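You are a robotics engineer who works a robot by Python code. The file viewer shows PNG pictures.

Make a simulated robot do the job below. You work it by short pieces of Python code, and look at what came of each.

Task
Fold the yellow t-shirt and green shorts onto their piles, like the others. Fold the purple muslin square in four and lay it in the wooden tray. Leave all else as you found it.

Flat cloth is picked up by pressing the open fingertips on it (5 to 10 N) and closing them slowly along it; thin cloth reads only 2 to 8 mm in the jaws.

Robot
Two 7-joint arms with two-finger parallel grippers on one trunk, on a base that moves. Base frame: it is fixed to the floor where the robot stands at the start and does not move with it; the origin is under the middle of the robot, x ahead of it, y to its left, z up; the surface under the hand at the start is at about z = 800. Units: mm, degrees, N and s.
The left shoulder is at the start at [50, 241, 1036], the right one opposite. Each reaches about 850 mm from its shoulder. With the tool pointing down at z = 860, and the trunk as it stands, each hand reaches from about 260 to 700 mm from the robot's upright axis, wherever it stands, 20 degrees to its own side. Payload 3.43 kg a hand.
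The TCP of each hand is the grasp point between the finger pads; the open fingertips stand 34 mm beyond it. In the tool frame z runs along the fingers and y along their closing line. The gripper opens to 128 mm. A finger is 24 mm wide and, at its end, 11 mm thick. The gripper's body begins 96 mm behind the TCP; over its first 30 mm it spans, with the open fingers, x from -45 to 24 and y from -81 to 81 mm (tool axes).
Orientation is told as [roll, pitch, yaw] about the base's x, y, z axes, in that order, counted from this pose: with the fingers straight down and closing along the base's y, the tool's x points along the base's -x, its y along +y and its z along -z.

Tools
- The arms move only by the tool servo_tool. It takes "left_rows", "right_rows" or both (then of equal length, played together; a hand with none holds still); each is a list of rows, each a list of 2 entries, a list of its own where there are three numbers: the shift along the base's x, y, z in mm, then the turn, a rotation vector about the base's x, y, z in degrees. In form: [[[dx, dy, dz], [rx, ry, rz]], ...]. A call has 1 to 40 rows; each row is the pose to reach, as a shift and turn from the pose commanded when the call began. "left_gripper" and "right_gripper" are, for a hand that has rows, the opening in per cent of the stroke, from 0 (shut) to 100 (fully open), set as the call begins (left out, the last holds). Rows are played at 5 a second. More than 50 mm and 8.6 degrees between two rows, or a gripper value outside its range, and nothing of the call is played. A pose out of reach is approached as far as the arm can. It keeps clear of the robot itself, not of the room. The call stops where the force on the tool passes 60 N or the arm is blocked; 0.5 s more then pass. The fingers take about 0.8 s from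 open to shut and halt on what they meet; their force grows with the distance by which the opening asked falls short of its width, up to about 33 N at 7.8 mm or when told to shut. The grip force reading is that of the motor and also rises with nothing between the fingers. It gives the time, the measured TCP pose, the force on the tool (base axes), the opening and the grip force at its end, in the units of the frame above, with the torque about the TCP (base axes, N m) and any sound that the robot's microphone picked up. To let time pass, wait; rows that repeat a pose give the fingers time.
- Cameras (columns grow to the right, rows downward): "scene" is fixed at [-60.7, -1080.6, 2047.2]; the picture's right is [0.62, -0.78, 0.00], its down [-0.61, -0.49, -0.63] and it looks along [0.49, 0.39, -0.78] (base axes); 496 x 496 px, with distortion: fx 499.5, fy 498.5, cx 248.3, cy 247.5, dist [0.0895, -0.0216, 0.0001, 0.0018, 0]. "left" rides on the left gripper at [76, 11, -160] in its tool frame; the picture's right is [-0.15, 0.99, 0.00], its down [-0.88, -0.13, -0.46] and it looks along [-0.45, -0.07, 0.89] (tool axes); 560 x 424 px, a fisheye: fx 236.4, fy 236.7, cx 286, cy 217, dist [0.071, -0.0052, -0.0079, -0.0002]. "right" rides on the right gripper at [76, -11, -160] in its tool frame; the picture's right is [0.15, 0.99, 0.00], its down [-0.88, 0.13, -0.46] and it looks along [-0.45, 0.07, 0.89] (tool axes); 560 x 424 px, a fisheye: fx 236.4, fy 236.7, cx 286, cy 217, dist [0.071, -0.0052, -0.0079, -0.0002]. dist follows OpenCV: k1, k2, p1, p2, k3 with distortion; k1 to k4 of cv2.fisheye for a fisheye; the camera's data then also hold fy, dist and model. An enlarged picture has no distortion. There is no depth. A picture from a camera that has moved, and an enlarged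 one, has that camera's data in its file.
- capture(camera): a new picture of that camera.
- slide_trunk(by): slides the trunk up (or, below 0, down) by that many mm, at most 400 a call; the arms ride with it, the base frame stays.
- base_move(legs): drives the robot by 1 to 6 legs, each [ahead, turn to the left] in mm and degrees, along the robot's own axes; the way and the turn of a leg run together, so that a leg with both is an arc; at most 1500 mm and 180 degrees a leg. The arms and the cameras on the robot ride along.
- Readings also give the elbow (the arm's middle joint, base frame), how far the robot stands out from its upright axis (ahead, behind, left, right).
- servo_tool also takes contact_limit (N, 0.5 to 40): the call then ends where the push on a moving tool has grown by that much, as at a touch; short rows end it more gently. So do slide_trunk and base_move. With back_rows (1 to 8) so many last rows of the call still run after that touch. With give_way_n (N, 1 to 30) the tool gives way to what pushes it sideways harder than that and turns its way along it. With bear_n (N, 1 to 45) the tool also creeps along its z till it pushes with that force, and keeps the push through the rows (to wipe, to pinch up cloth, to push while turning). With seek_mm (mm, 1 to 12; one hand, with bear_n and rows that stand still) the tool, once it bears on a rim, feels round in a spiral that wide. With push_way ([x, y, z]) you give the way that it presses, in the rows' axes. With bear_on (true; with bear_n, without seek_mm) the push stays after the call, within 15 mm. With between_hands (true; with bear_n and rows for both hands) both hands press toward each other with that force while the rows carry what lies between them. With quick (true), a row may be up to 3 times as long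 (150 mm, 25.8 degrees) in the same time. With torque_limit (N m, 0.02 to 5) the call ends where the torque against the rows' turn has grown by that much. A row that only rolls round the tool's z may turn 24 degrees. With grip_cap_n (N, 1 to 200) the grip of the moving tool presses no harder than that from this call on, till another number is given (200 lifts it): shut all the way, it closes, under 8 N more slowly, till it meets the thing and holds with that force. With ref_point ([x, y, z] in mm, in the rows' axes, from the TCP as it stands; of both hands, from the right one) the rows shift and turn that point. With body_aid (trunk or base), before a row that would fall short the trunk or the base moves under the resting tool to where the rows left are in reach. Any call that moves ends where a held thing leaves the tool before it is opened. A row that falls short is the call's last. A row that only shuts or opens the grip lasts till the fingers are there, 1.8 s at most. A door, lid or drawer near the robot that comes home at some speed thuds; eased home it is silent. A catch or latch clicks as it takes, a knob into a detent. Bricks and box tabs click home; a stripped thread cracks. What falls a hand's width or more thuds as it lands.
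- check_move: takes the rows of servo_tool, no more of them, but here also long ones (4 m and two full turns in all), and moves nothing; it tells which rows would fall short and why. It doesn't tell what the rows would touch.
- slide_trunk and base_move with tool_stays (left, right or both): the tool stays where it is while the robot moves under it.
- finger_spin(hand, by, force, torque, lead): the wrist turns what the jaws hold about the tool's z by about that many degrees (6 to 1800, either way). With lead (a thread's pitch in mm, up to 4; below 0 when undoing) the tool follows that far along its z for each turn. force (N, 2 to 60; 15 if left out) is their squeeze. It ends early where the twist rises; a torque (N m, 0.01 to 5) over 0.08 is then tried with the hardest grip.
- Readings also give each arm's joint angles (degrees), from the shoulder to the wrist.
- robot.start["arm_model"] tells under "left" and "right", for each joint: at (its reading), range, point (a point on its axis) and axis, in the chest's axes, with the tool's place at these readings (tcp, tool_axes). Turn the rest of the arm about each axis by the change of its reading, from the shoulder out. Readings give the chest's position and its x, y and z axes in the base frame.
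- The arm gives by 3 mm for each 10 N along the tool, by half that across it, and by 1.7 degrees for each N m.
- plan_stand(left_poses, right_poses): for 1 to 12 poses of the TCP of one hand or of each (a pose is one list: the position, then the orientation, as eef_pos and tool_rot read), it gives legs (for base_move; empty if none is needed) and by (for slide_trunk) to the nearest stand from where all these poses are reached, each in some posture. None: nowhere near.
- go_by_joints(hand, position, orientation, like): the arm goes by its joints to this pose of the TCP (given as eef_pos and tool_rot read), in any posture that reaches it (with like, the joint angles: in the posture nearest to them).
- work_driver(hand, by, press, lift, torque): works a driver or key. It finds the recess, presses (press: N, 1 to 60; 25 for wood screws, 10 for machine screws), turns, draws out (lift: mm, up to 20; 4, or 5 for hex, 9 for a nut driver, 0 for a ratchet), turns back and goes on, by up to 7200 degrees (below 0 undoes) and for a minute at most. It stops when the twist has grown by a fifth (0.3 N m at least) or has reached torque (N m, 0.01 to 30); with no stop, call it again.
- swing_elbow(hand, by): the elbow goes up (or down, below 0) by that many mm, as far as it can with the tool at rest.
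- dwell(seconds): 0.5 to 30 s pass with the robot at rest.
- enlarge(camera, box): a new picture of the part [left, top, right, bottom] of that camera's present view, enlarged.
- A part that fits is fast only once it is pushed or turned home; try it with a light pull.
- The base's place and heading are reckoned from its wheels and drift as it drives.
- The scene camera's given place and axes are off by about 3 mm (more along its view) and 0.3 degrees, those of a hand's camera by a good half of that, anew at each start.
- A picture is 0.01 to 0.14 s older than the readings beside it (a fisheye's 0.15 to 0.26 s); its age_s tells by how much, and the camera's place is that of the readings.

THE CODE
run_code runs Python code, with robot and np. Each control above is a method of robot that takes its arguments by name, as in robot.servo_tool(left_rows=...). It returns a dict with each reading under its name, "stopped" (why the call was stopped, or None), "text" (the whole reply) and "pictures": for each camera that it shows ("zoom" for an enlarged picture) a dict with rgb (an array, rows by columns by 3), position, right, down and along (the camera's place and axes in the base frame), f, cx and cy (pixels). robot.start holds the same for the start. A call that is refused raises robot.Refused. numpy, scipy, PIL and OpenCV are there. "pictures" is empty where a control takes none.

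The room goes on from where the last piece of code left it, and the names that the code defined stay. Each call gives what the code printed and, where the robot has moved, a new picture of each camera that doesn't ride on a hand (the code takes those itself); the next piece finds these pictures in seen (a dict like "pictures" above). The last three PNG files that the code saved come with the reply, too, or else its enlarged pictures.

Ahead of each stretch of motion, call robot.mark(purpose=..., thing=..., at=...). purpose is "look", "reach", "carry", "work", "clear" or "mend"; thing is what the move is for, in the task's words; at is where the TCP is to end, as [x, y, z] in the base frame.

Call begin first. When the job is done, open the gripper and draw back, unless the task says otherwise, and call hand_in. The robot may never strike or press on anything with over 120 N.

Request:
begin()

```text
The code runs in /workdir/runs/start0.
time: 0.0
left_eef_pos: [438.3, 42.5, 1009.6]
left_tool_rot: [0.0, 0.0, 0.0]
left_wrist_force: [0.0, 0.0, 0.0]
left_moment: [0.0, 0.0, 0.0]
left_width: 127.9
left_grip_force: 0.1
left_joint angles: [123.3, 16.1, -96.9, 82.8, -58.6, 96.7, -113.4]
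left_elbow: [305.0, 308.0, 1201.0]
right_eef_pos: [362.5, -355.8, 1016.1]
right_tool_rot: [-0.1, 0.0, 0.0]
right_wrist_force: [0.0, 0.0, 0.0]
right_moment: [0.0, 0.0, 0.0]
right_width: 127.9
right_grip_force: 0.1
right_joint angles: [-9.1, 124.6, 28.9, 106.6, -52.3, 94.8, -150.0]
right_elbow: [97.0, -491.0, 1215.0]
trunk travel left (down, up): [-207.0, 194.0]
robot x, y, heading: [2.1, -0.3, -0.1]
stands out: [480.0, 280.0, 370.0, 560.0]
chest position: [0.0, -0.0, 1036.2]
chest axes: [[1.0, 0.0, 0.0], [0.0, 1.0, 0.0], [0.0, 0.0, 1.0]]
at 0 s; pictures: scene
```

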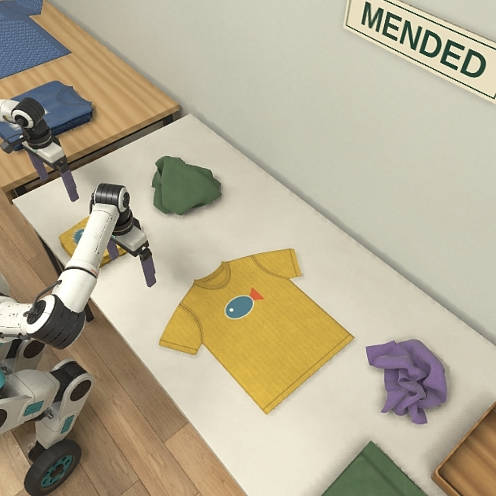

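```python
from PIL import Image
import cv2, json
print(robot.start.keys())
def save(p,name,scale=1):
    im=Image.fromarray(p['rgb'])
    if scale!=1: im=im.resize((int(im.width*scale),int(im.height*scale)),Image.LANCZOS)
    im.save(name)
P={}
for c in ['scene','left','right']:
    r=robot.capture(camera=c)
    P[c]=r['pictures'][c]
    print({k:v for k,v in P[c].items() if k!='rgb'})
    save(P[c],c+'.png',2)
print(robot.start['arm_model'])
```

```text
dict_keys(['stopped', 'text', 'time', 'left_eef_pos', 'left_tool_rot', 'left_wrist_force', 'left_moment', 'left_width', 'left_grip_force', 'left_joint angles', 'left_elbow', 'right_eef_pos', 'right_tool_rot', 'right_wrist_force', 'right_moment', 'right_width', 'right_grip_force', 'right_joint angles', 'right_elbow', 'trunk travel left (down, up)', 'robot x, y, heading', 'stands out', 'chest position', 'chest axes', 'pictures', 'arm_model'])
{'position': array([  -60.7, -1080.6,  2047.2]), 'right': array([ 0.6248, -0.7808,  0.    ]), 'down': array([-0.609 , -0.4873, -0.6257]), 'along': array([ 0.4886,  0.391 , -0.78  ]), 'f': 499.5, 'cx': 248.3, 'cy': 247.5, 'fy': 498.5, 'dist': array([ 0.0895, -0.0216,  0.0001,  0.0018,  0.    ]), 'model': 'radial', 'age_s': 0.023}
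{'position': array([ 362.1,   54.3, 1168.5]), 'right': array([ 1.466e-01,  9.892e-01, -6.000e-04]), 'down': array([ 0.8807, -0.1302,  0.4554]), 'along': array([ 0.4503, -0.0673, -0.8903]), 'f': 236.4, 'cx': 286.0, 'cy': 217.0, 'fy': 236.7, 'dist': array([ 0.071 , -0.0052, -0.0079, -0.0002]), 'model': 'fisheye', 'age_s': 0.215}
{'position': array([ 287.4, -366.5, 1175.4]), 'right': array([-0.1458,  0.9893, -0.0015]), 'down': array([0.8806, 0.1305, 0.4555]), 'along': array([ 0.4508,  0.0651, -0.8903]), 'f': 236.4, 'cx': 286.0, 'cy': 217.0, 'fy': 236.7, 'dist': array([ 0.071 , -0.0052, -0.0079, -0.0002]), 'model': 'fisheye', 'age_s': 0.192}
{'left': {'at': [123.25, 16.11, -96.9, 82.84, -58.64, 96.67, -113.37], 'range': [[-66.0, 170.0], [-23.0, 147.0], [-147.0, 147.0], [2.0, 144.0], [-164.0, 164.0], [-115.0, 115.0], [-172.0, 172.0]], 'point': [[50.0, 176.7, 0.0], [50.0, 241.1, 0.0], [124.7, 267.0, 49.0], [305.0, 308.1, 164.3], [358.0, 228.5, 185.8], [438.4, 42.5, 209.4], [438.4, 42.5, 154.4]], 'axis': [[0.0, -1.0, 0.0], [-0.5483, 0.0, 0.8363], [-0.8034, -0.2775, -0.5268], [0.5165, 0.1154, -0.8485], [-0.3941, 0.9117, -0.1159], [0.9179, 0.3967, -0.0006], [0.0006, 0.0, 1.0]], 'slides': [False, False, False, False, False, False, False], 'tcp': [438.3, 42.5, -26.6], 'tool_axes': [[-1.0, 0.0, 0.0006], [0.0, 1.0, 0.0], [-0.0006, 0.0, -1.0]]}, 'right': {'at': [-9.14, 124.62, 28.87, 106.61, -52.31, 94.75, -149.98], 'range': [[-66.0, 170.0], [-23.0, 147.0], [-147.0, 147.0], [2.0, 144.0], [-164.0, 164.0], [-115.0, 115.0], [-172.0, 172.0]], 'point': [[50.0, -176.8, 0.0], [50.0, -241.2, 0.0], [58.4, -317.7, 52.2], [96.5, -490.8, 179.0], [186.4, -457.2, 199.1], [362.5, -355.6, 215.8], [362.5, -355.6, 160.8]], 'axis': [[0.0, -1.0, 0.0], [-0.9873, 0.0, 0.1588], [0.0902, -0.8229, 0.561], [-0.3622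, 0.4976, 0.7882], [0.8632, 0.498, 0.0823], [-0.4997, 0.8662, -0.0007], [-0.0002, -0.0009, -1.0]], 'slides': [False, False, False, False, False, False, False], 'tcp': [362.5, -355.8, -20.2], 'tool_axes': [[-1.0, 0.0006, 0.0002], [0.0006, 1.0, -0.0009], [-0.0002, -0.0009, -1.0]]}}
at 0 s; pictures: scene.png, left.png, right.png
```

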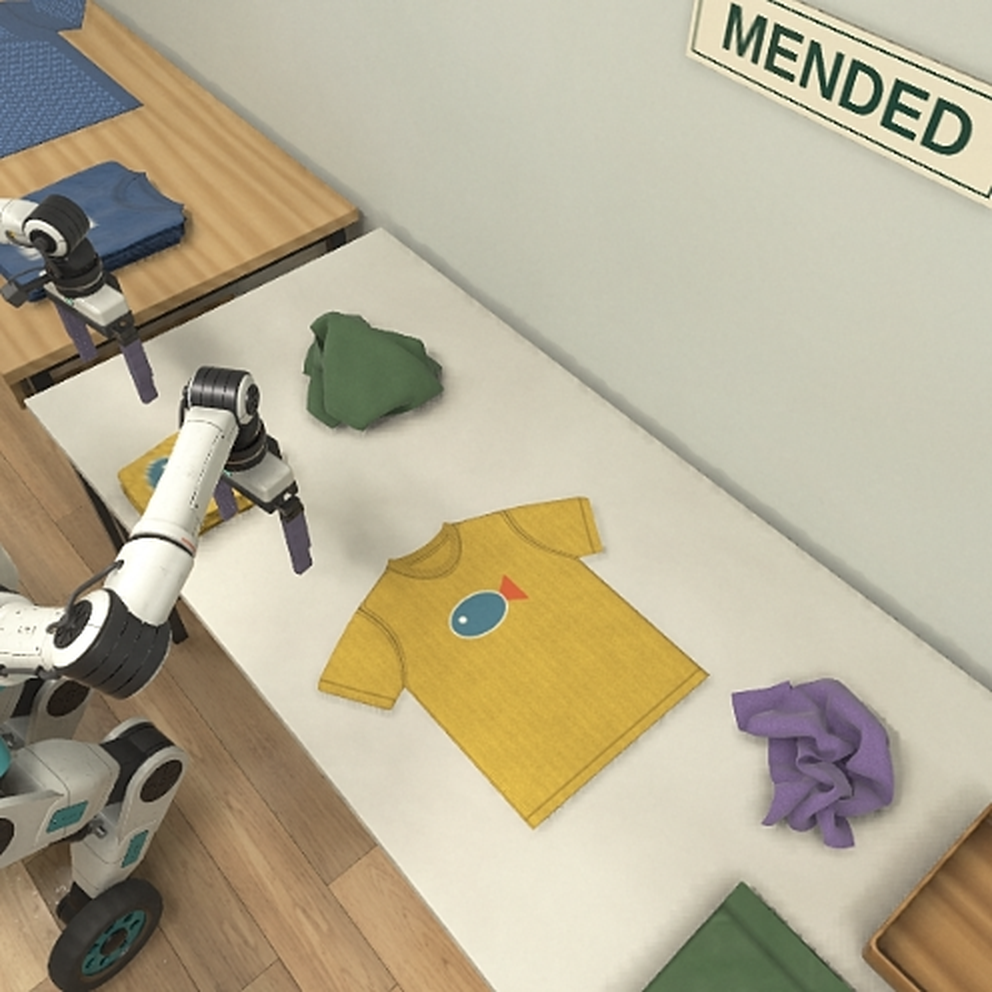

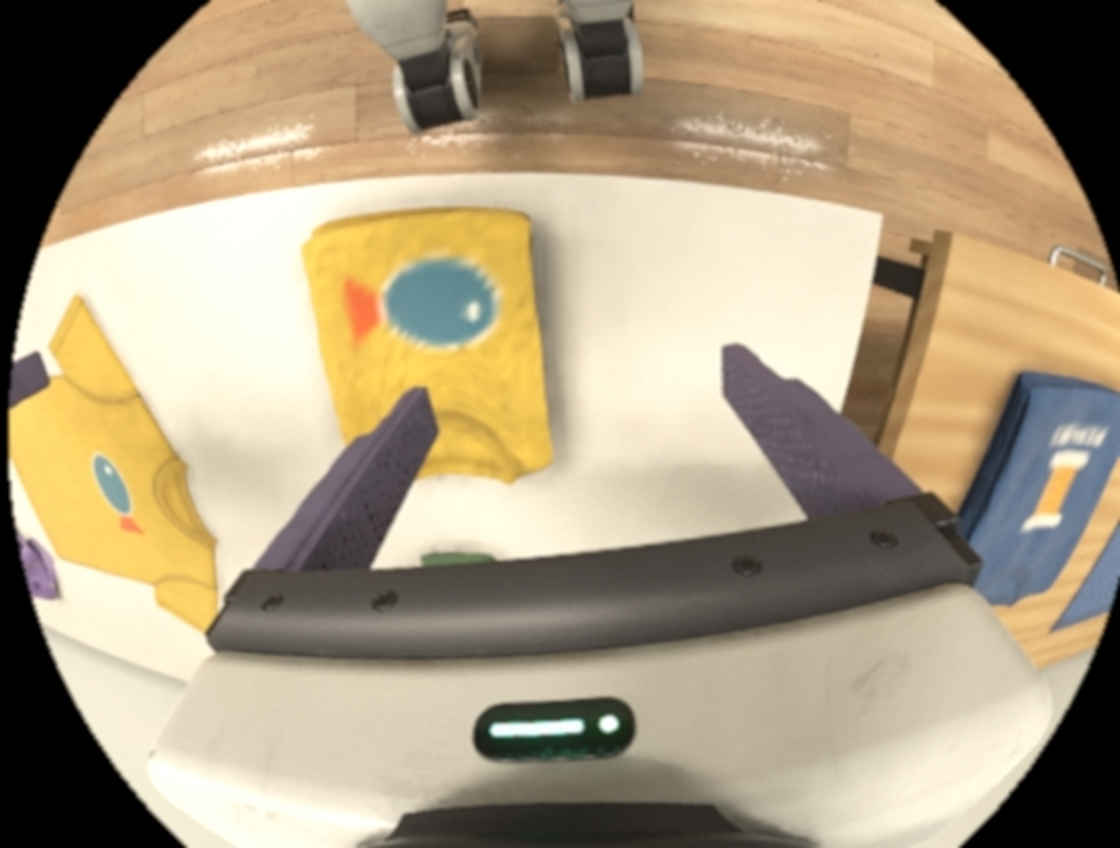

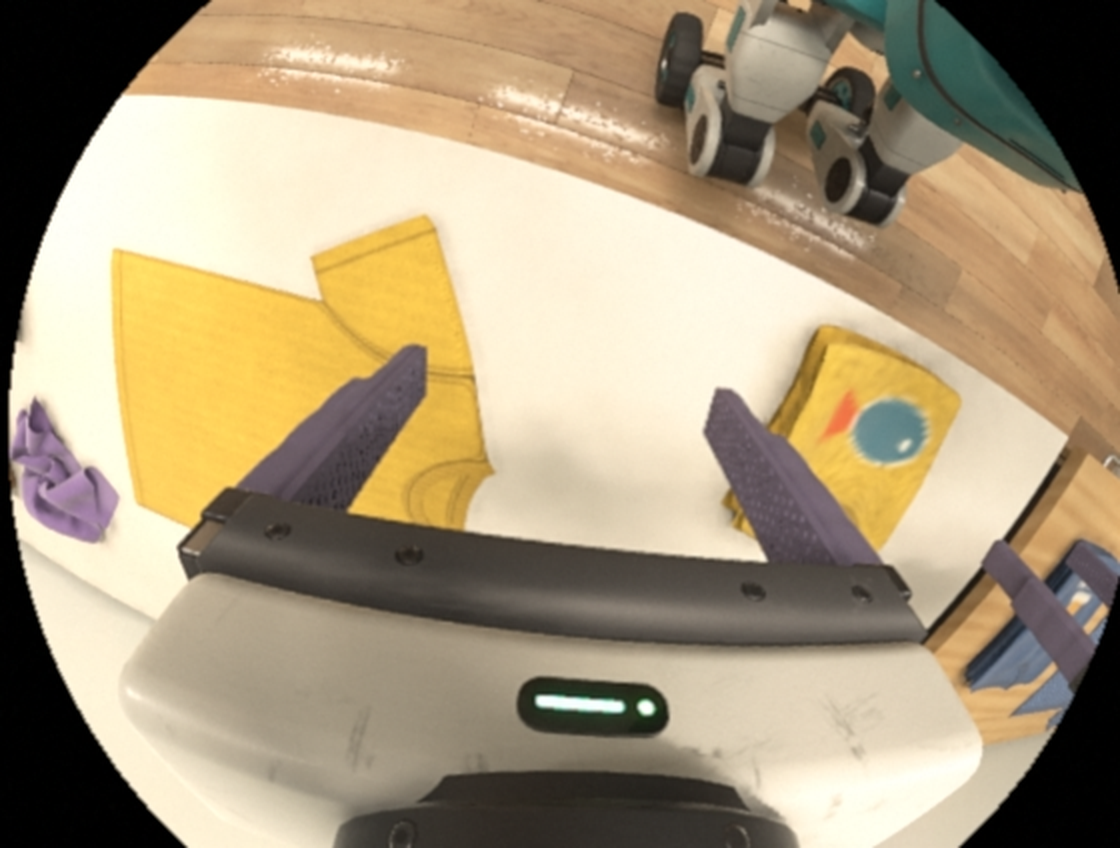

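```python
from PIL import ImageDraw
def proj(p,X):
    X=np.asarray(X,float); d=X-p['position']
    x=d@p['right']; y=d@p['down']; z=d@p['along']
    fy=p.get('fy',p['f']); m=p.get('model',None); k=p.get('dist',None)
    if m=='fisheye':
        r=np.hypot(x,y); th=np.arctan2(r,z)
        td=th*(1+k[0]*th**2+k[1]*th**4+k[2]*th**6+k[3]*th**8)
        s=td/np.maximum(r,1e-9); u=x*s; v=y*s
        bad=th>1.3
    else:
        zz=np.maximum(z,1e-6); a=x/zz;b=y/zz; r2=a*a+b*b
        if k is not None and len(k)>=5:
            rad=1+k[0]*r2+k[1]*r2**2+k[4]*r2**3
            u=a*rad+2*k[2]*a*b+k[3]*(r2+2*a*a); v=b*rad+k[2]*(r2+2*b*b)+2*k[3]*a*b
            bad=(z<=0)|(r2>1.2)
        else: u,v=a,b; bad=z<=0
    U=p['f']*u+p['cx']; V=fy*v+p['cy']
    U=np.where(bad,-1e4,U)
    return np.stack([U,V],-1)
def ray(p,u,v):
    K=np.array([[p['f'],0,p['cx']],[0,p.get('fy',p['f']),p['cy']],[0,0,1.]])
    pt=np.array([[[u,v]]],float); m=p.get('model',None)
    if m=='fisheye': n=cv2.fisheye.undistortPoints(pt,K,np.array(p['dist'],float))[0,0]
    elif p.get('dist') is not None and len(p['dist'])>=4: n=cv2.undistortPoints(pt,K,np.array(p['dist'],float))[0,0]
    else: n=np.array([(u-p['cx'])/K[0,0],(v-p['cy'])/K[1,1]])
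    d=p['right']*n[0]+p['down']*n[1]+p['along']
    return d/np.linalg.norm(d)
def hit(p,u,v,z=800):
    d=ray(p,u,v); return p['position']+d*(z-p['position'][2])/d[2]
def tri(obs):
    A=np.zeros((3,3));b=np.zeros(3)
    for p,u,v in obs:
        d=ray(p,u,v);M=np.eye(3)-np.outer(d,d);A+=M;b+=M@p['position']
    X=np.linalg.solve(A,b)
    return X,[float(np.linalg.norm(np.cross(X-p['position'],ray(p,u,v)))) for p,u,v in obs]
def ortho(p,xr,yr,z=800,s=1.0,name=None,grid=50,marks=()):
    # up = +x, left = +y
    xs=np.arange(xr[1],xr[0],-1/s); ys=np.arange(yr[1],yr[0],-1/s)
    Y,X=np.meshgrid(ys,xs); pts=np.stack([X,Y,np.full_like(X,z)],-1)
    uv=proj(p,pts).astype(np.float32)
    img=cv2.remap(p['rgb'],uv[...,0],uv[...,1],cv2.INTER_CUBIC)
    if name:
        im=Image.fromarray(img).convert('RGBA'); ov=Image.new('RGBA',im.size,(0,0,0,0)); d=ImageDraw.Draw(ov)
        if grid:
            for x in range(int(np.ceil(xr[0]/grid)*grid),int(xr[1])+1,grid):
                r=(xr[1]-x)*s; d.line([(0,r),(im.width,r)],fill=(0,0,255,70 if x%100==0 else 35)); d.text((2,r-11),str(x),fill=(255,0,0,255))
            for y in range(int(np.ceil(yr[0]/grid)*grid),int(yr[1])+1,grid):
                c=(yr[1]-y)*s; d.line([(c,0),(c,im.height)],fill=(0,0,255,70 if y%100==0 else 35)); d.text((c+2,2),str(y),fill=(255,0,0,255))
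        for m in marks:
            r=(xr[1]-m[0])*s;c=(yr[1]-m[1])*s; d.ellipse([c-4,r-4,c+4,r+4],outline=(255,0,0,255),width=2)
        Image.alpha_composite(im,ov).convert('RGB').save(name)
    return img
ortho(P['scene'],(150,1100),(-1350,450),800,0.8,'o.png',100)
ortho(P['left'],(200,700),(-300,300),800,1.6,'ol.png',50)
ortho(P['right'],(200,900),(-1300,200),800,0.9,'or.png',100)
print(tri([(P['scene'],534/2,829/2),(P['right'],114/2,249/2)]))
print(tri([(P['scene'],318/2,688/2),(P['right'],428/2,214/2),(P['left'],80/2,294/2)]))
print(tri([(P['scene'],392/2,710/2),(P['right'],311/2,257/2)]))
print(tri([(P['scene'],709/2,675/2),(P['right'],137/2,505/2)]))
```

```text
(array([ 335.07969595, -826.98414044,  797.29293546]), [3.7460445883695384, 3.746044588369597])
(array([ 303.00367304, -476.33234769,  797.7596606 ]), [2.8081315346592115, 2.5609345751721824, 0.3590553114121717])
(array([ 342.63061546, -578.29737055,  798.20083242]), [3.3521161060911955, 3.3521161060912696])
(array([ 657.79728307, -885.19447527,  801.4710524 ]), [4.119176894767541, 4.119176894767596])
at 0 s; pictures: o.png, ol.png, or.png
```

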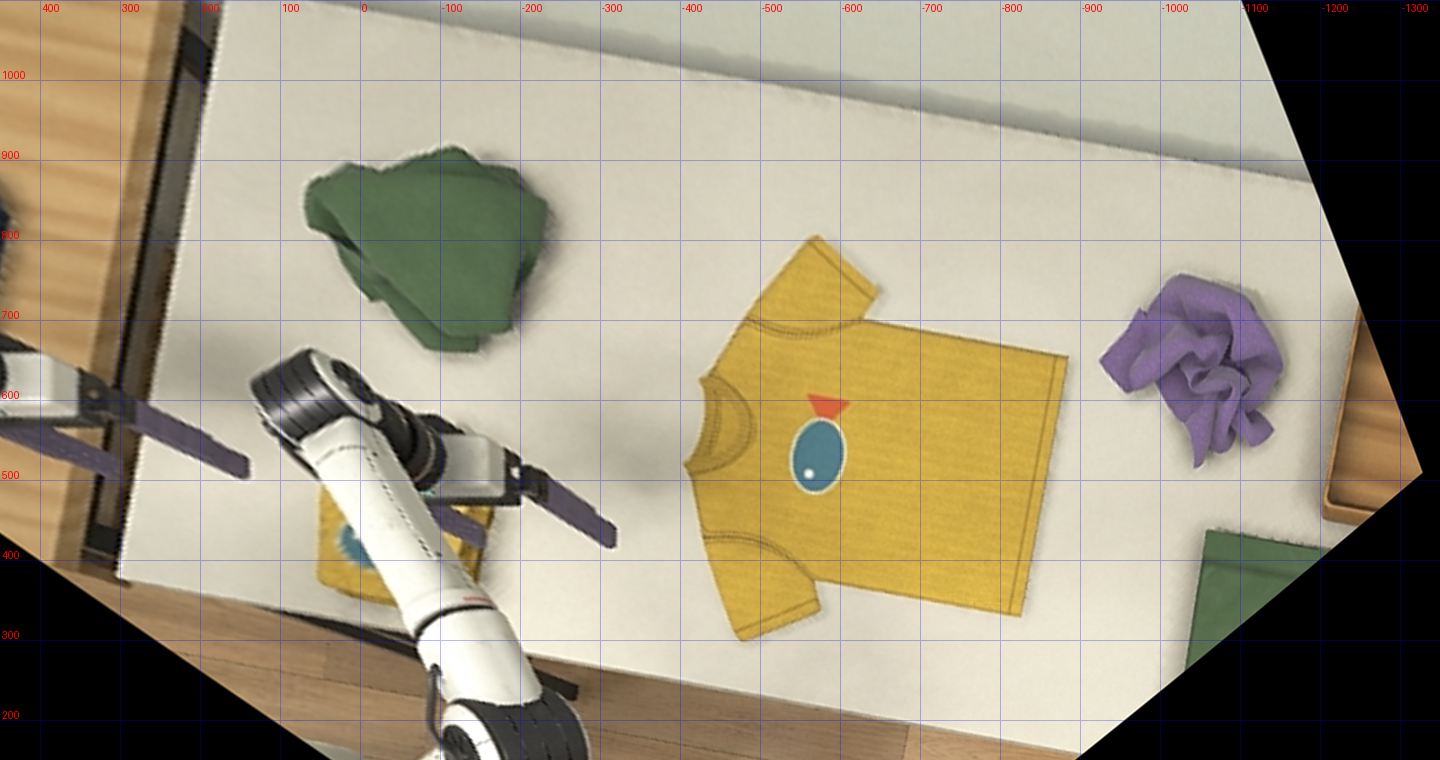

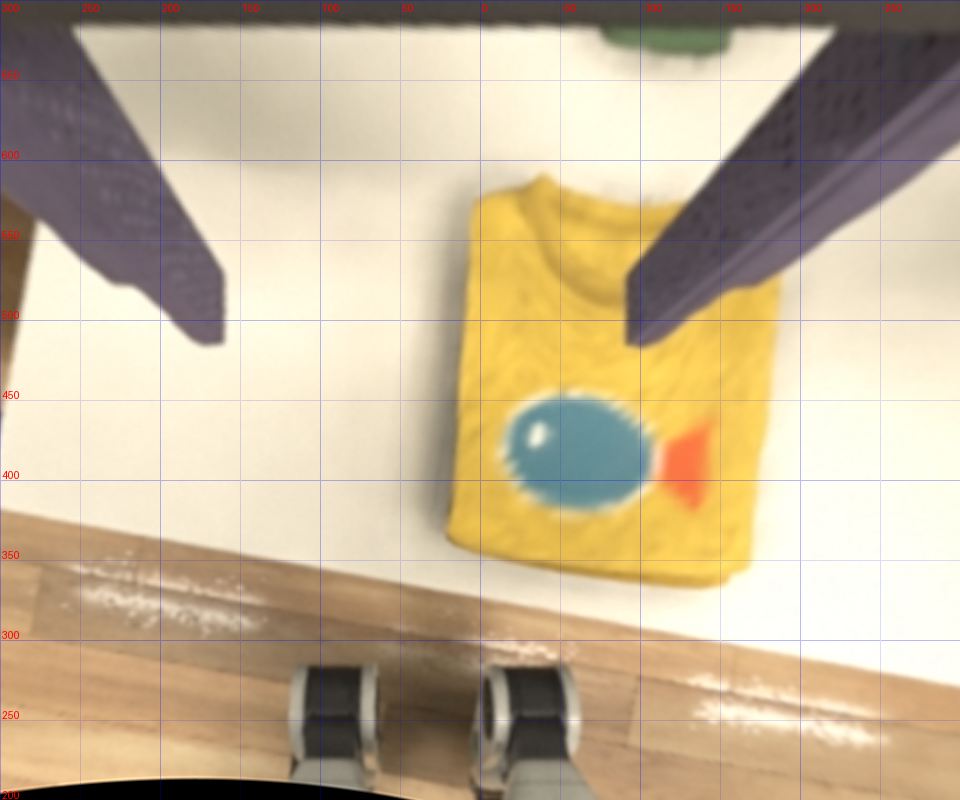

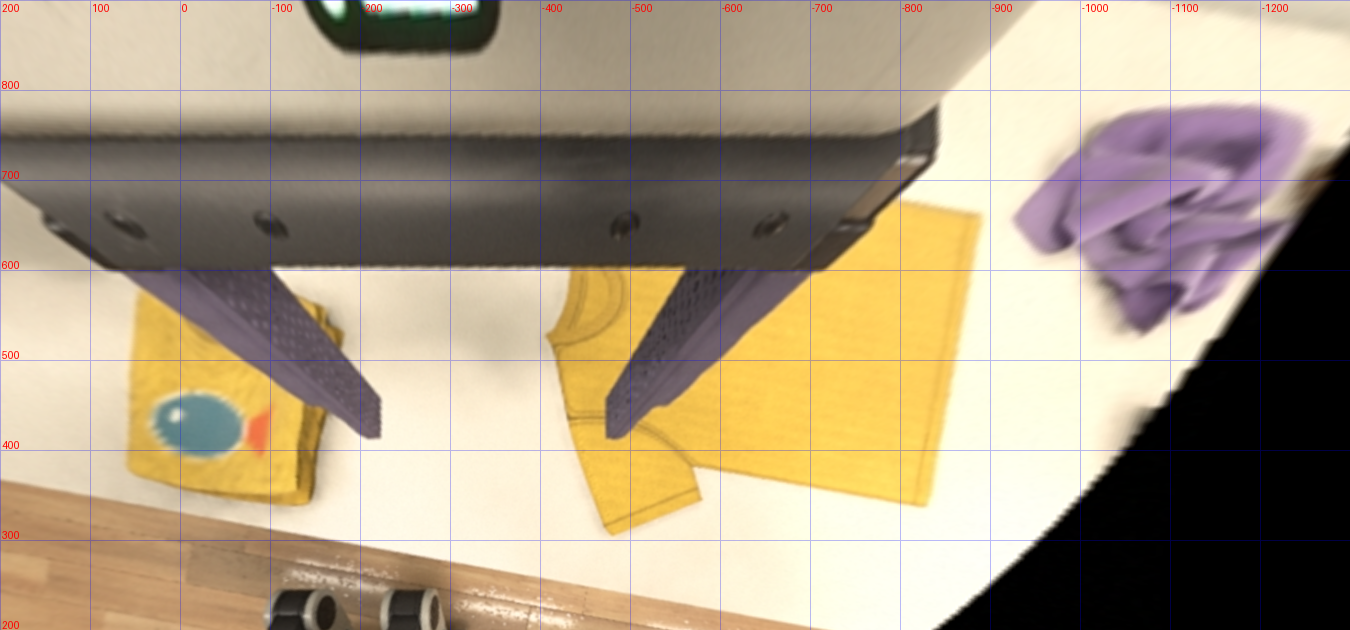

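```python
def zoom(cam,box,name=None,scale=1):
    r=robot.enlarge(camera=cam,box=box); p=r['pictures']['zoom']
    if name: save(p,name,scale)
    return p
z1=zoom('right',[340,140,500,300],'z1.png',1.5); print(z1['rgb'].shape,{k:v for k,v in z1.items() if k!='rgb'})
z2=zoom('left',[135,90,300,255],'z2.png',1.5)
z3=zoom('scene',[135,135,240,240],'z3.png',1.5)
```

```text
(560, 560, 3) {'position': array([ 287.4, -366.5, 1175.4]), 'right': array([-0.1458,  0.9893, -0.0015]), 'down': array([0.8806, 0.1305, 0.4555]), 'along': array([ 0.4508,  0.0651, -0.8903]), 'f': 559.4, 'cx': -129.7, 'cy': 269.3, 'age_s': 0.192}
at 0 s; pictures: z1.png, z2.png, z3.png
```

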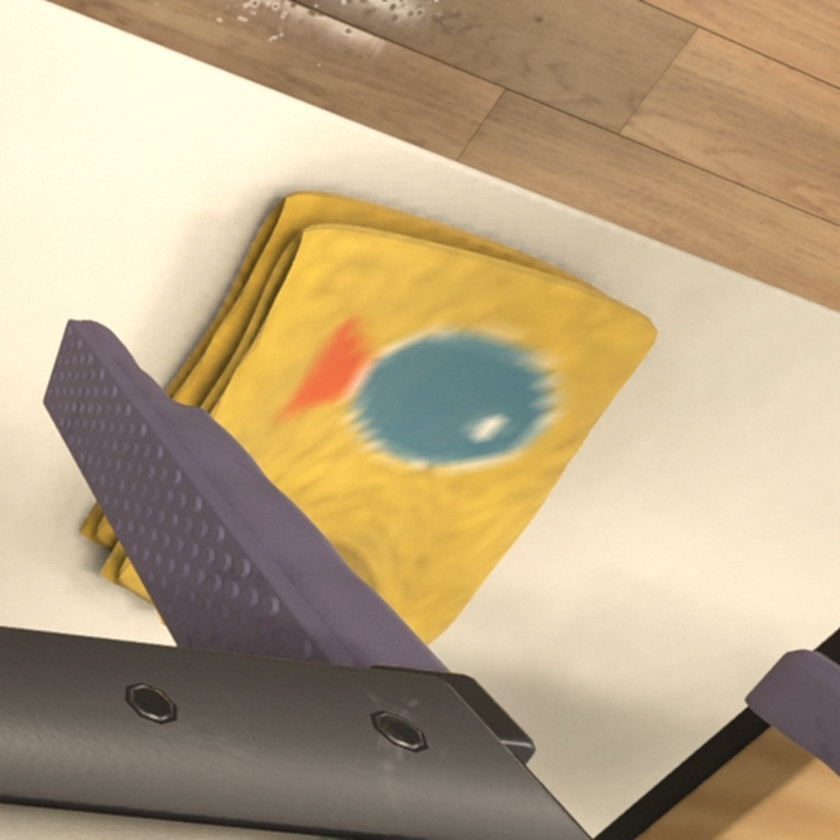

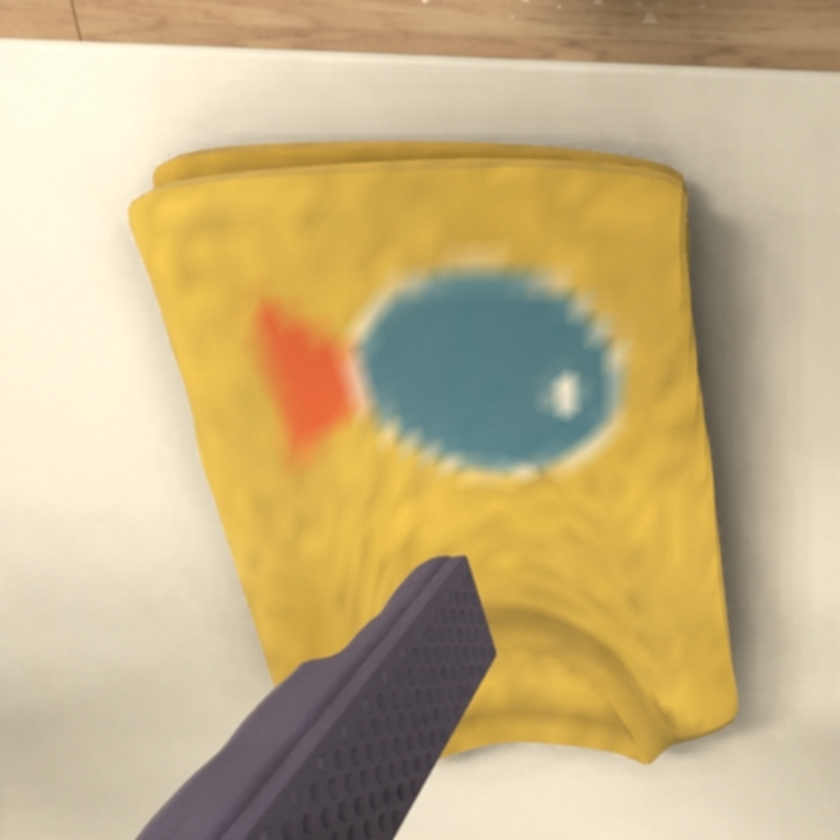

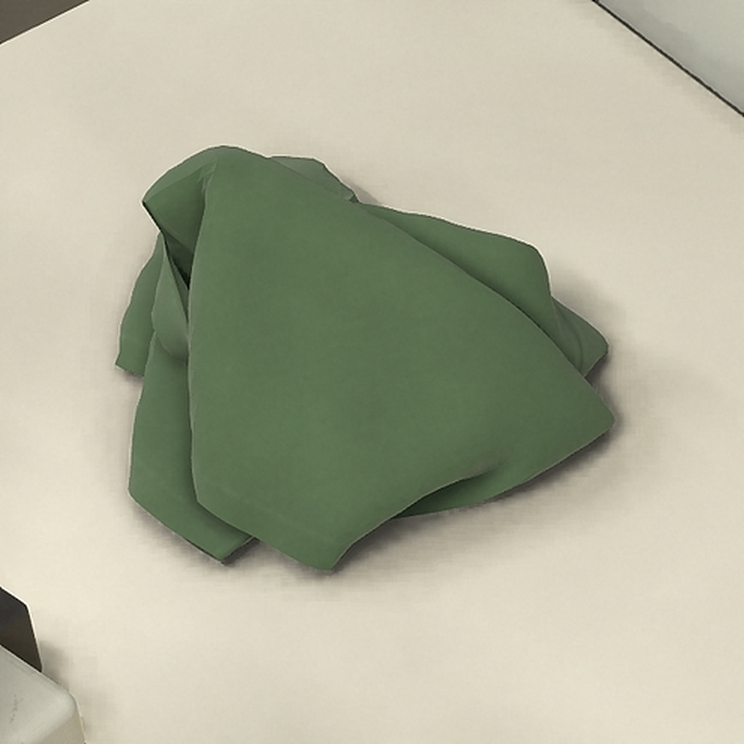

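```python
z4=zoom('scene',[355,325,465,435],'z4.png',1.5)
z5=zoom('scene',[310,330,496,496],'z5.png',1.5)
z6=zoom('scene',[45,190,145,290],'z6.png',1.5)
```

```text
at 0 s; pictures: z4.png, z5.png, z6.png
```

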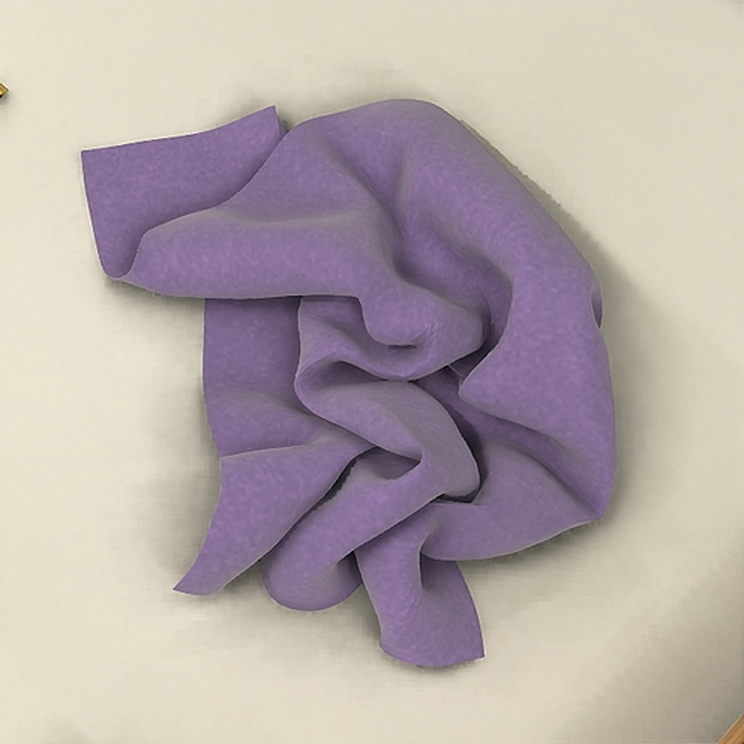

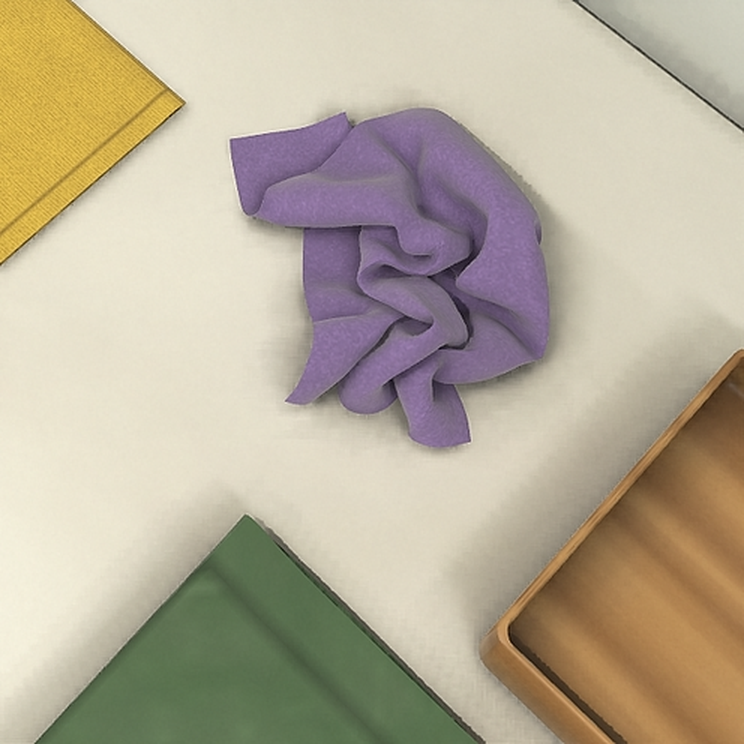

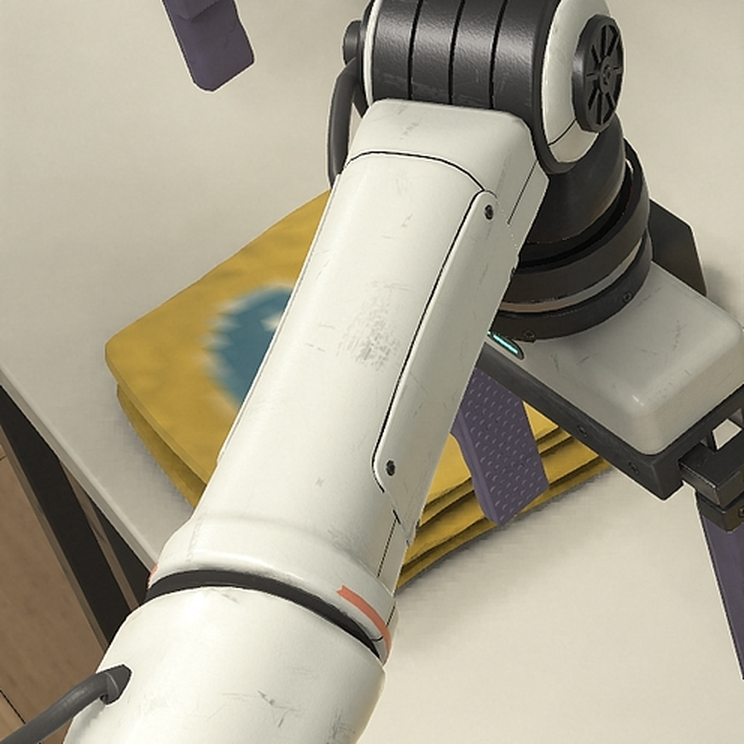

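```python
k=1.5
print(tri([(z1,657/k,328/k),(z2,685/k,180/k),(z6,106/k,345/k)]))
print(tri([(z1,305/k,228/k),(z2,130/k,205/k)]))
print(tri([(z1,490/k,428/k),(z2,565/k,395/k)]))
for uv in [(737,715),(650,762),(130,205),(685,180),(275,680)]: print(hit(z2,uv[0]/k,uv[1]/k,835).round())
z7=zoom('scene',[150,230,365,425],'z7.png',1.5)
z8=zoom('left',[460,150,560,330],'z8.png',1.5)
z9=zoom('scene',[0,0,130,150],'z9.png',1.5)
```

```text
(array([366.57741135,  24.819544  , 829.42945885]), [3.4632821090954335, 1.546140659083542, 1.97104691416492])
(array([ 348.20939539, -147.83907693,  831.51272039]), [1.7089552394592307, 1.708955239459297])
(array([424.34859447, -26.98915956, 834.84257011]), [1.4173312149699082, 1.417331214970028])
[554.  10. 835.]
[571. -28. 835.]
[ 347. -145.  835.]
[365.  25. 835.]
[ 513. -164.  835.]
at 0 s; pictures: z7.png, z8.png, z9.png
```

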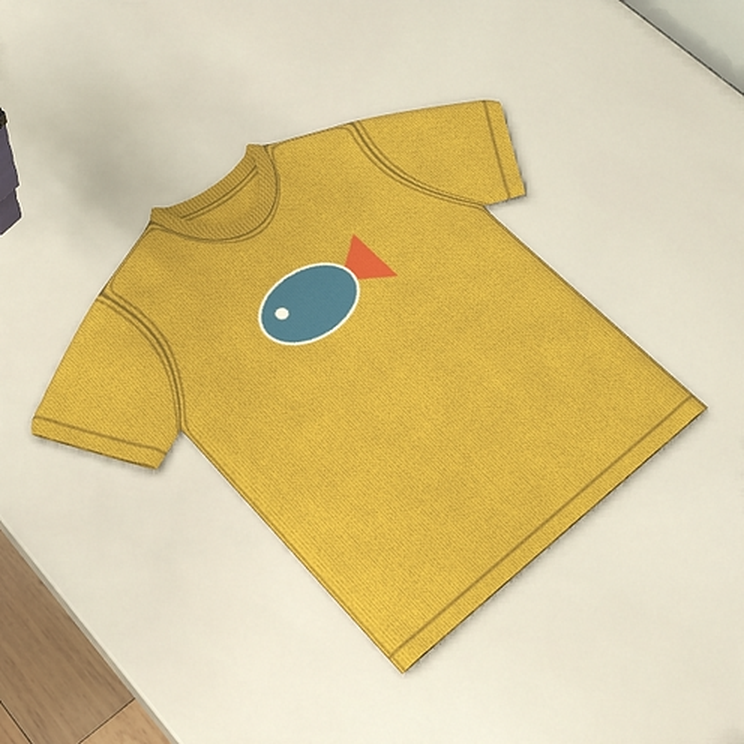

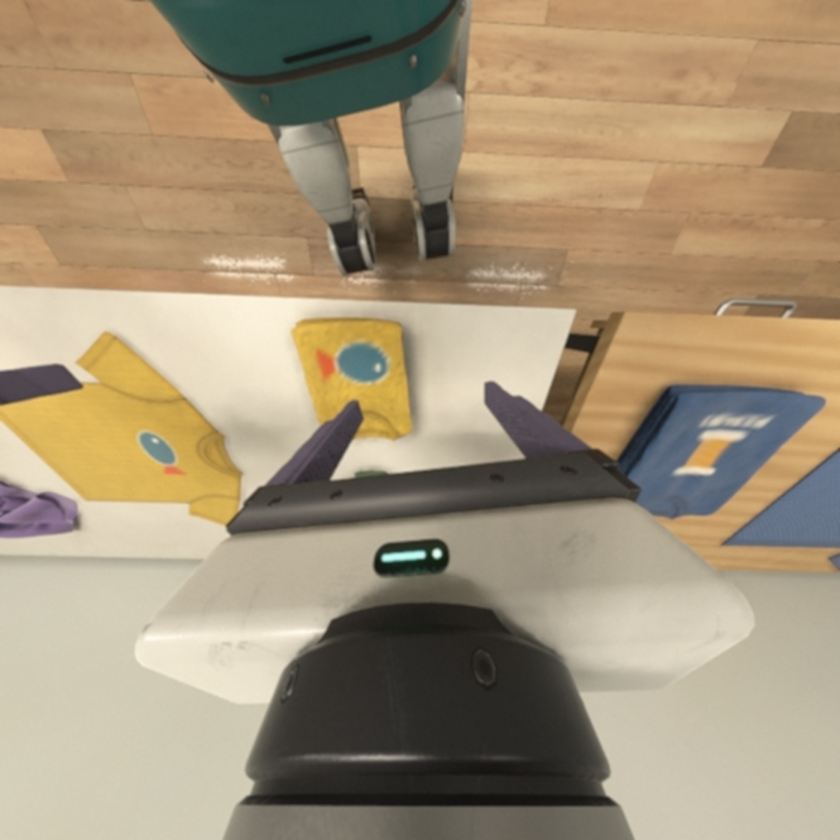

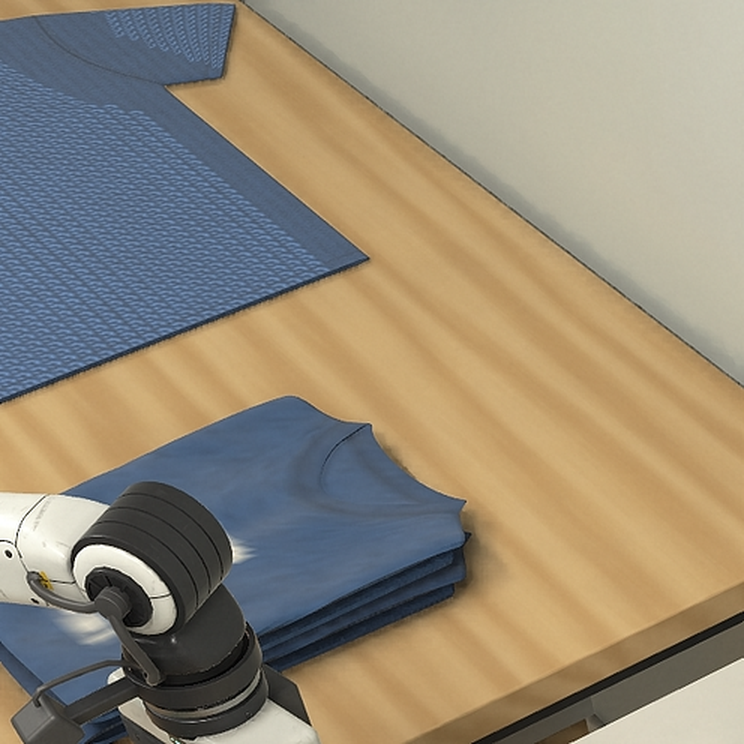

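```python
S=P['scene']
e1=hit(S,27/2,400/2,799); e2=hit(S,492/2,990/2,799); print(e1,e2,np.degrees(np.arctan2(e1[0]-e2[0],e1[1]-e2[1])))
print('back',hit(S,380/2,228/2,799),hit(S,990/2,690/2,799))
print('knees',tri([(P['left'],430/2,110/2),(P['right'],730/2,175/2)]),tri([(P['left'],605/2,85/2),(P['right'],868/2,215/2)]))
print('knee hub',tri([(S,160/2,780/2),(P['right'],703/2,135/2)]))
print('wheel hub',tri([(S,112/2,943/2),(P['right'],668/2,60/2)]))
za=zoom('scene',[0,230,200,496],'za.png',1.5)
zb=zoom('right',[300,0,560,130],'zb.png',1.5)
TH=-10.3
U=np.array([np.cos(np.radians(TH)),np.sin(np.radians(TH)),0]); V=np.array([-U[1],U[0],0]); Z=np.array([0,0,1.])
def T(p): p=np.asarray(p,float); return np.array([p@U,p@V,p[2]])
def B(t): return t[0]*U+t[1]*V+t[2]*Z
for n,uv in dict(hemN=(403,672),hemF=(707,407),pitN=(183,433),pitF=(487,206),slN1=(32,432),slN2=(160,468),slF1=(498,101),slF2=(526,196),colN=(152,208),colF=(250,145),shN=(101,292),shF=(353,122)).items():
    print(n,T(hit(z7,uv[0]/k,uv[1]/k,801)).round())
print(T(e1),T(e2))
for v in (-300,-750):
  pass
print(robot.plan_stand(left_poses=[list(B([780,-350,834]))+[0,0,TH],list(B([450,-350,834]))+[0,0,TH]],right_poses=[list(B([780,-740,834]))+[0,0,TH],list(B([450,-740,834]))+[0,0,TH]])['text'])
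```

```text
[383.42998671 299.84233483 799.        ] [ 156.96076377 -899.11991442  799.        ] 10.696445023624118
back [1115.24023583  162.82443823  799.        ] [  873.65902253 -1189.08457132   799.        ]
knees (array([ 184.56615102, -133.62582955,  418.39210809]), [8.805784686807124, 8.805784686807177]) (array([186.09882891, 128.96791642, 405.62420331]), [2.547476054197363, 2.5474760541974844])
knee hub (array([ 132.01419924, -177.08530332,  363.94672288]), [0.07808929321659427, 0.07808929321655479])
wheel hub (array([ -78.91974408, -208.08200571,   78.99766213]), [8.628291035040052, 8.628291035040004])
hemN [ 472. -754.  801.]
hemF [ 802. -755.  801.]
pitN [ 470. -497.  801.]
pitF [ 806. -497.  801.]
slN1 [ 379. -417.  801.]
slN2 [ 437. -509.  801.]
slF1 [ 895. -419.  801.]
slF2 [ 839. -511.  801.]
colN [ 583. -306.  801.]
colF [ 692. -308.  801.]
shN [ 498. -347.  801.]
shF [ 779. -350.  801.]
[323.63855336 363.56851794 799.        ] [ 315.19597937 -856.56569886  799.        ]
legs: None
by: None
at 0 s; pictures: scene, za.png, zb.png
```

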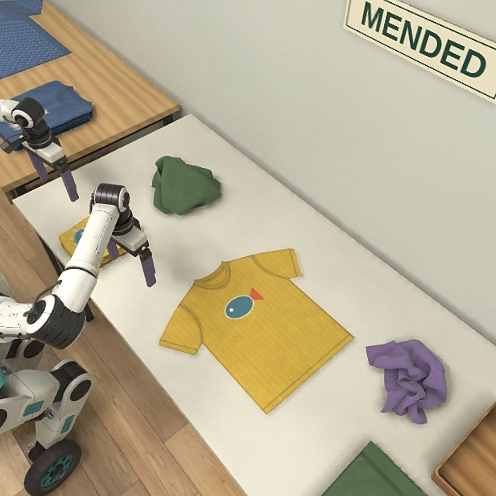

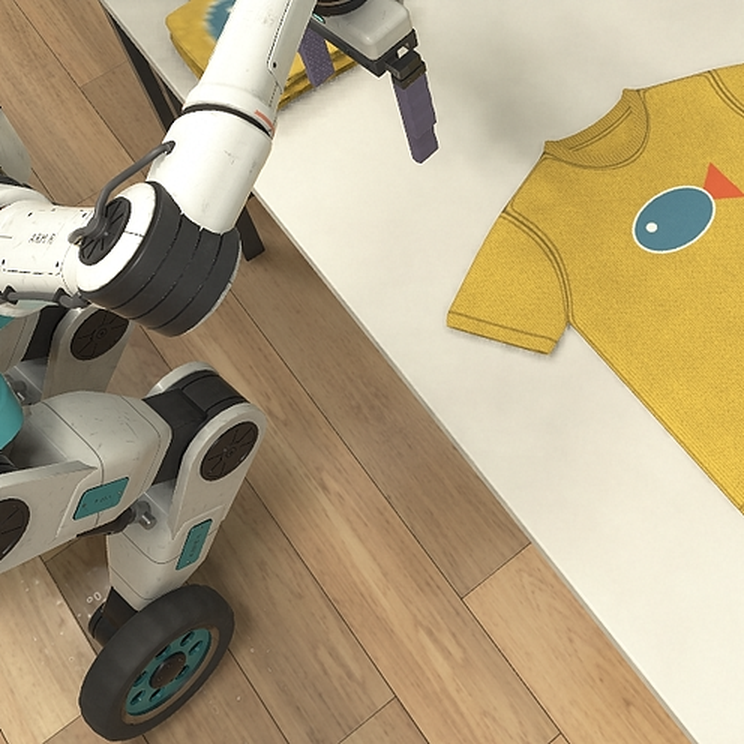

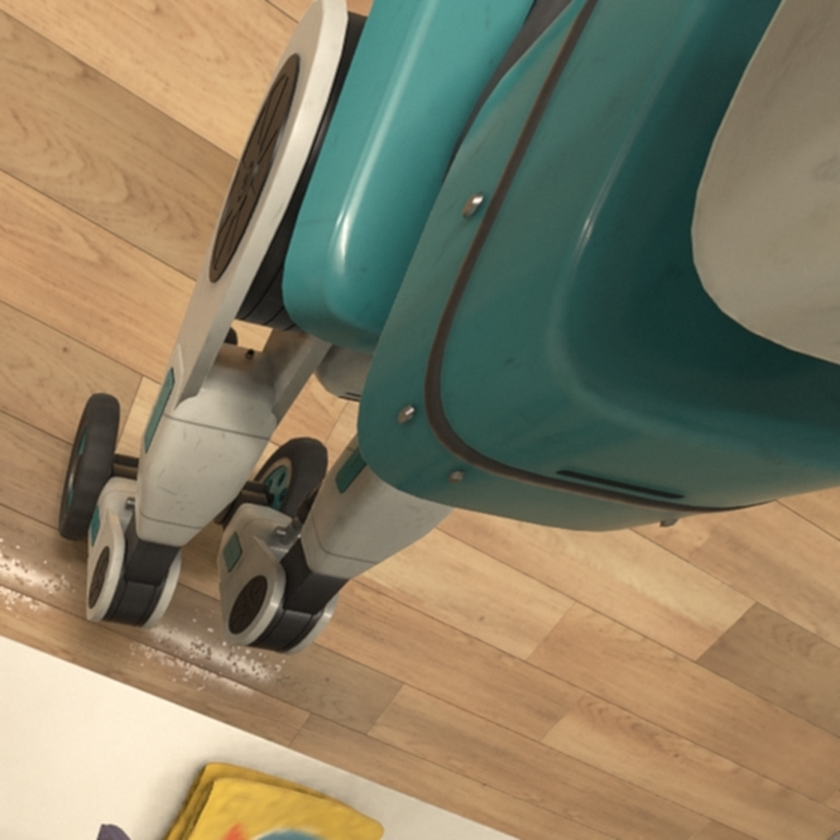

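```python
print('vent',tri([(z8,328/k,48/k),(zb,620/k,483/k)]))
print('screwR',tri([(z8,265/k,98/k),(zb,457/k,476/k)]))
print('screwL',tri([(z8,413/k,62/k),(zb,668/k,523/k)]))
from scipy.spatial.transform import Rotation as Rot
for far in (650,700,740,770):
    r=robot.plan_stand(left_poses=[list(B([far,-350,834]))+[0,0,TH]],right_poses=[list(B([far,-740,834]))+[0,0,TH]])
    print(far,r['text'].replace('\n',' '))
r=robot.check_move(right_rows=[[[x-362,115,834-1016],[0,0,0]] for x in (500,560,600,620,640,660,680)])
print(r['text'])
```

```text
vent (array([135.85437621,   3.62170557, 856.01661596]), [2.8177108643974553, 2.817710864397373])
screwR (array([137.22671751, -75.82510764, 832.5451662 ]), [2.681210313737013, 2.6812103137370693])
screwL (array([138.04245733,  80.4311798 , 831.98218092]), [2.6956528331948464, 2.695652833194836])
650 legs: [[0.0, -80.5], [456.2, 0.0], [0.0, 65.5]] by: 0.0
700 legs: [[0.0, -81.9], [530.3, 0.0], [0.0, 66.9]] by: 100.0
740 legs: [[0.0, -82.9], [604.7, 0.0], [0.0, 67.9]] by: 100.0
770 legs: [[0.0, -82.9], [604.7, 0.0], [0.0, 67.9]] by: 100.0
right hand would fall short: row 2, 3, 4, 5, 6, 7 (row 2: joint 1, 2 at its end (1 is at the shoulder); short by 11.0 mm and 0.0 degrees; no clear posture reaches the last pose from here; it does with the base 100.0 mm ahead and 0.0 to the left; it does with the tool turned by [21.0, -21.0, 0.0] degrees about the base axes; with body_aid the robot looks for a place from which the rows are in reach)
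at 0 s; pictures: scene
```

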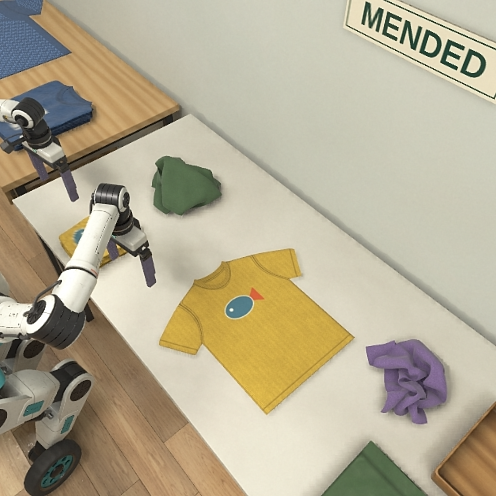

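```python
from scipy.optimize import least_squares
AM=robot.start['arm_model']
def fk(h,q,all_=False):
    m=AM[h]; R=np.eye(3); t=np.zeros(3); pts=[]
    for i in range(7):
        a=np.array(m['axis'][i]); a=a/np.linalg.norm(a); p=np.array(m['point'][i])
        pts.append(R@p+t)
        Ri=Rot.from_rotvec(a*np.radians(q[i]-m['at'][i])).as_matrix()
        t=R@(p-Ri@p)+t; R=R@Ri
    pos=R@np.array(m['tcp'])+t; Rt=R@np.array(m['tool_axes']).T
    return (pos,Rt,pts) if all_ else (pos,Rt)
R0=np.diag([-1.,1,-1])
def Rrpy(r): return Rot.from_euler('xyz',r,degrees=True).as_matrix()@R0
def rpyR(R): return Rot.from_matrix(R@R0.T).as_euler('xyz',degrees=True)
def ik(h,pos,R,q0,w=0.02):
    rg=np.array(AM[h]['range']); q0=np.clip(q0,rg[:,0]+2.1,rg[:,1]-2.1)
    def f(q):
        p,Rt=fk(h,q)
        return np.r_[p-pos,Rot.from_matrix(Rt@R.T).as_rotvec()*300,w*(q-q0)]
    s=least_squares(f,q0,bounds=(rg[:,0]+2,rg[:,1]-2))
    return s.x,np.linalg.norm(s.fun[:6])
ql=np.array(AM['left']['at']); qr=np.array(AM['right']['at'])
print(fk('right',ql)[0],rpyR(fk('right',ql)[1]))
qm=ql*np.array([1,1,-1,1,-1,1,-1]); print(fk('right',qm)[0],rpyR(fk('right',qm)[1]))
for h,s in (('left',1),('right',-1)):
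  for x in (300,450,600,650):
    q,e=ik(h,np.array([x,s*200,834-1036]),Rrpy([0,0,0]),np.array([100,30,-90*s,80,-60*s,90,-100*s]))
    print(h,x,q.round(),round(e,1),fk(h,q,True)[2][3].round())
```

```text
[438.24609256 -42.62695471 -26.69153293] [-0.0028848   0.05010461 -0.00153053]
[ 309.79597954 -574.70006885 -110.95843181] [ 17.05221776   4.08183525 -26.53403452]
left 300 [ 101.   58.  -94.  138.  -82.   90. -100.] 0.0 [230. 492.  34.]
left 450 [ 101.   45.  -98.  105.  -83.   88. -121.] 0.0 [279. 447.  41.]
left 600 [  99.   24. -101.   58.  -79.   88. -147.] 0.0 [339. 349.  40.]
left 650 [  96.    9. -103.   27.  -77.   90. -163.] 0.1 [358. 271.  29.]
right 300 [151. -21. 145. 139.  62.  52. 102.] 103.9 [ 207. -141.  248.]
right 450 [130. -21. 145.  91.  51.  68. 139.] 86.1 [ 286. -141.  175.]
right 600 [116. -21. 145.  56.  43.  72. 165.] 4.2 [ 321. -141.  114.]
right 650 [ 95. -17.  96.  28.  84.  92. 170.] 0.2 [ 351. -168.   22.]
at 0 s; pictures: none, as the robot has not moved
```

```python
last=robot.start
def show(r):
    global last
    last=r
    s='t=%.1f stop=%s'%(r['time'],r['stopped'])
    for h in ('left','right'):
        s+='\n %s T%s rot%s F%s w=%.1f g=%.1f q%s'%(h[0],T(r[h+'_eef_pos']).round(1),np.round(r[h+'_tool_rot'],1),np.round(r[h+'_wrist_force'],1),r[h+'_width'],r[h+'_grip_force'],np.round(r[h+'_joint angles']))
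    if 'robot x, y, heading' in r:
        b=r['robot x, y, heading']; s+='\n base T%s hd %.1f chest %s'%(T([b[0],b[1],0]).round(),b[2]-TH,np.round(r['chest position']))
    ex=[l for l in r['text'].split('\n') if not any(l.startswith(a) for a in ('time','left_','right_','trunk travel','robot x','stands out','chest'))]
    print(s,' | '.join(ex))
    return r
print('leg foot',T(hit(za,255/k,255/k,0)))
robot.mark(purpose='reach',thing='yellow t-shirt',at=B([725,-355,900]).tolist())
r=show(robot.base_move(legs=[[0,-100.2],[415,0],[204,90]]))
print(r['text'])
```

```text
leg foot [ 3.70782948e+02  3.19334246e+02 -2.27373675e-13]
t=10.5 stop=None
 l T[ 588.2 -485.6 1009.3] rot[ 0.   0.  -9.1] F[ 2.  -0.2  0.9] w=127.9 g=0.0 q[ 123.   16.  -97.   83.  -59.   97. -113.]
 r T[ 520.6 -885.3 1016.2] rot[-0.1  0.  -9.1] F[-0.8 -0.4  0.8] w=127.9 g=0.1 q[  -9.  125.   29.  107.  -52.   95. -150.]
 base T[ 150. -537.    0.] hd 1.0 chest [  52. -555. 1036.] 
time: 10.5
left_eef_pos: [491.9, -582.9, 1009.3]
left_tool_rot: [0.0, 0.0, -9.1]
left_wrist_force: [2.0, -0.2, 0.9]
left_moment: [0.13, 0.38, -0.04]
left_width: 127.9
left_grip_force: 0.0
left_joint angles: [123.1, 16.1, -96.8, 82.8, -58.8, 96.7, -113.4]
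left_elbow: [403.0, -300.0, 1200.0]
right_eef_pos: [353.9, -964.1, 1016.2]
right_tool_rot: [-0.1, 0.0, -9.1]
right_wrist_force: [-0.8, -0.4, 0.8]
right_moment: [0.1, -0.18, -0.12]
right_width: 127.9
right_grip_force: 0.1
right_joint angles: [-9.1, 124.6, 28.8, 106.6, -52.3, 94.8, -150.0]
right_elbow: [70.0, -1055.0, 1215.0]
trunk travel left (down, up): [-207.0, 194.0]
robot x, y, heading: [51.8, -555.2, -9.3]
stands out: [480.0, 280.0, 370.0, 560.0]
chest position: [52.2, -555.4, 1036.2]
chest axes: [[0.9875, -0.1578, 0.0003], [0.1578, 0.9875, 0.0], [-0.0003, 0.0, 1.0]]
at 11 s; pictures: scene
```

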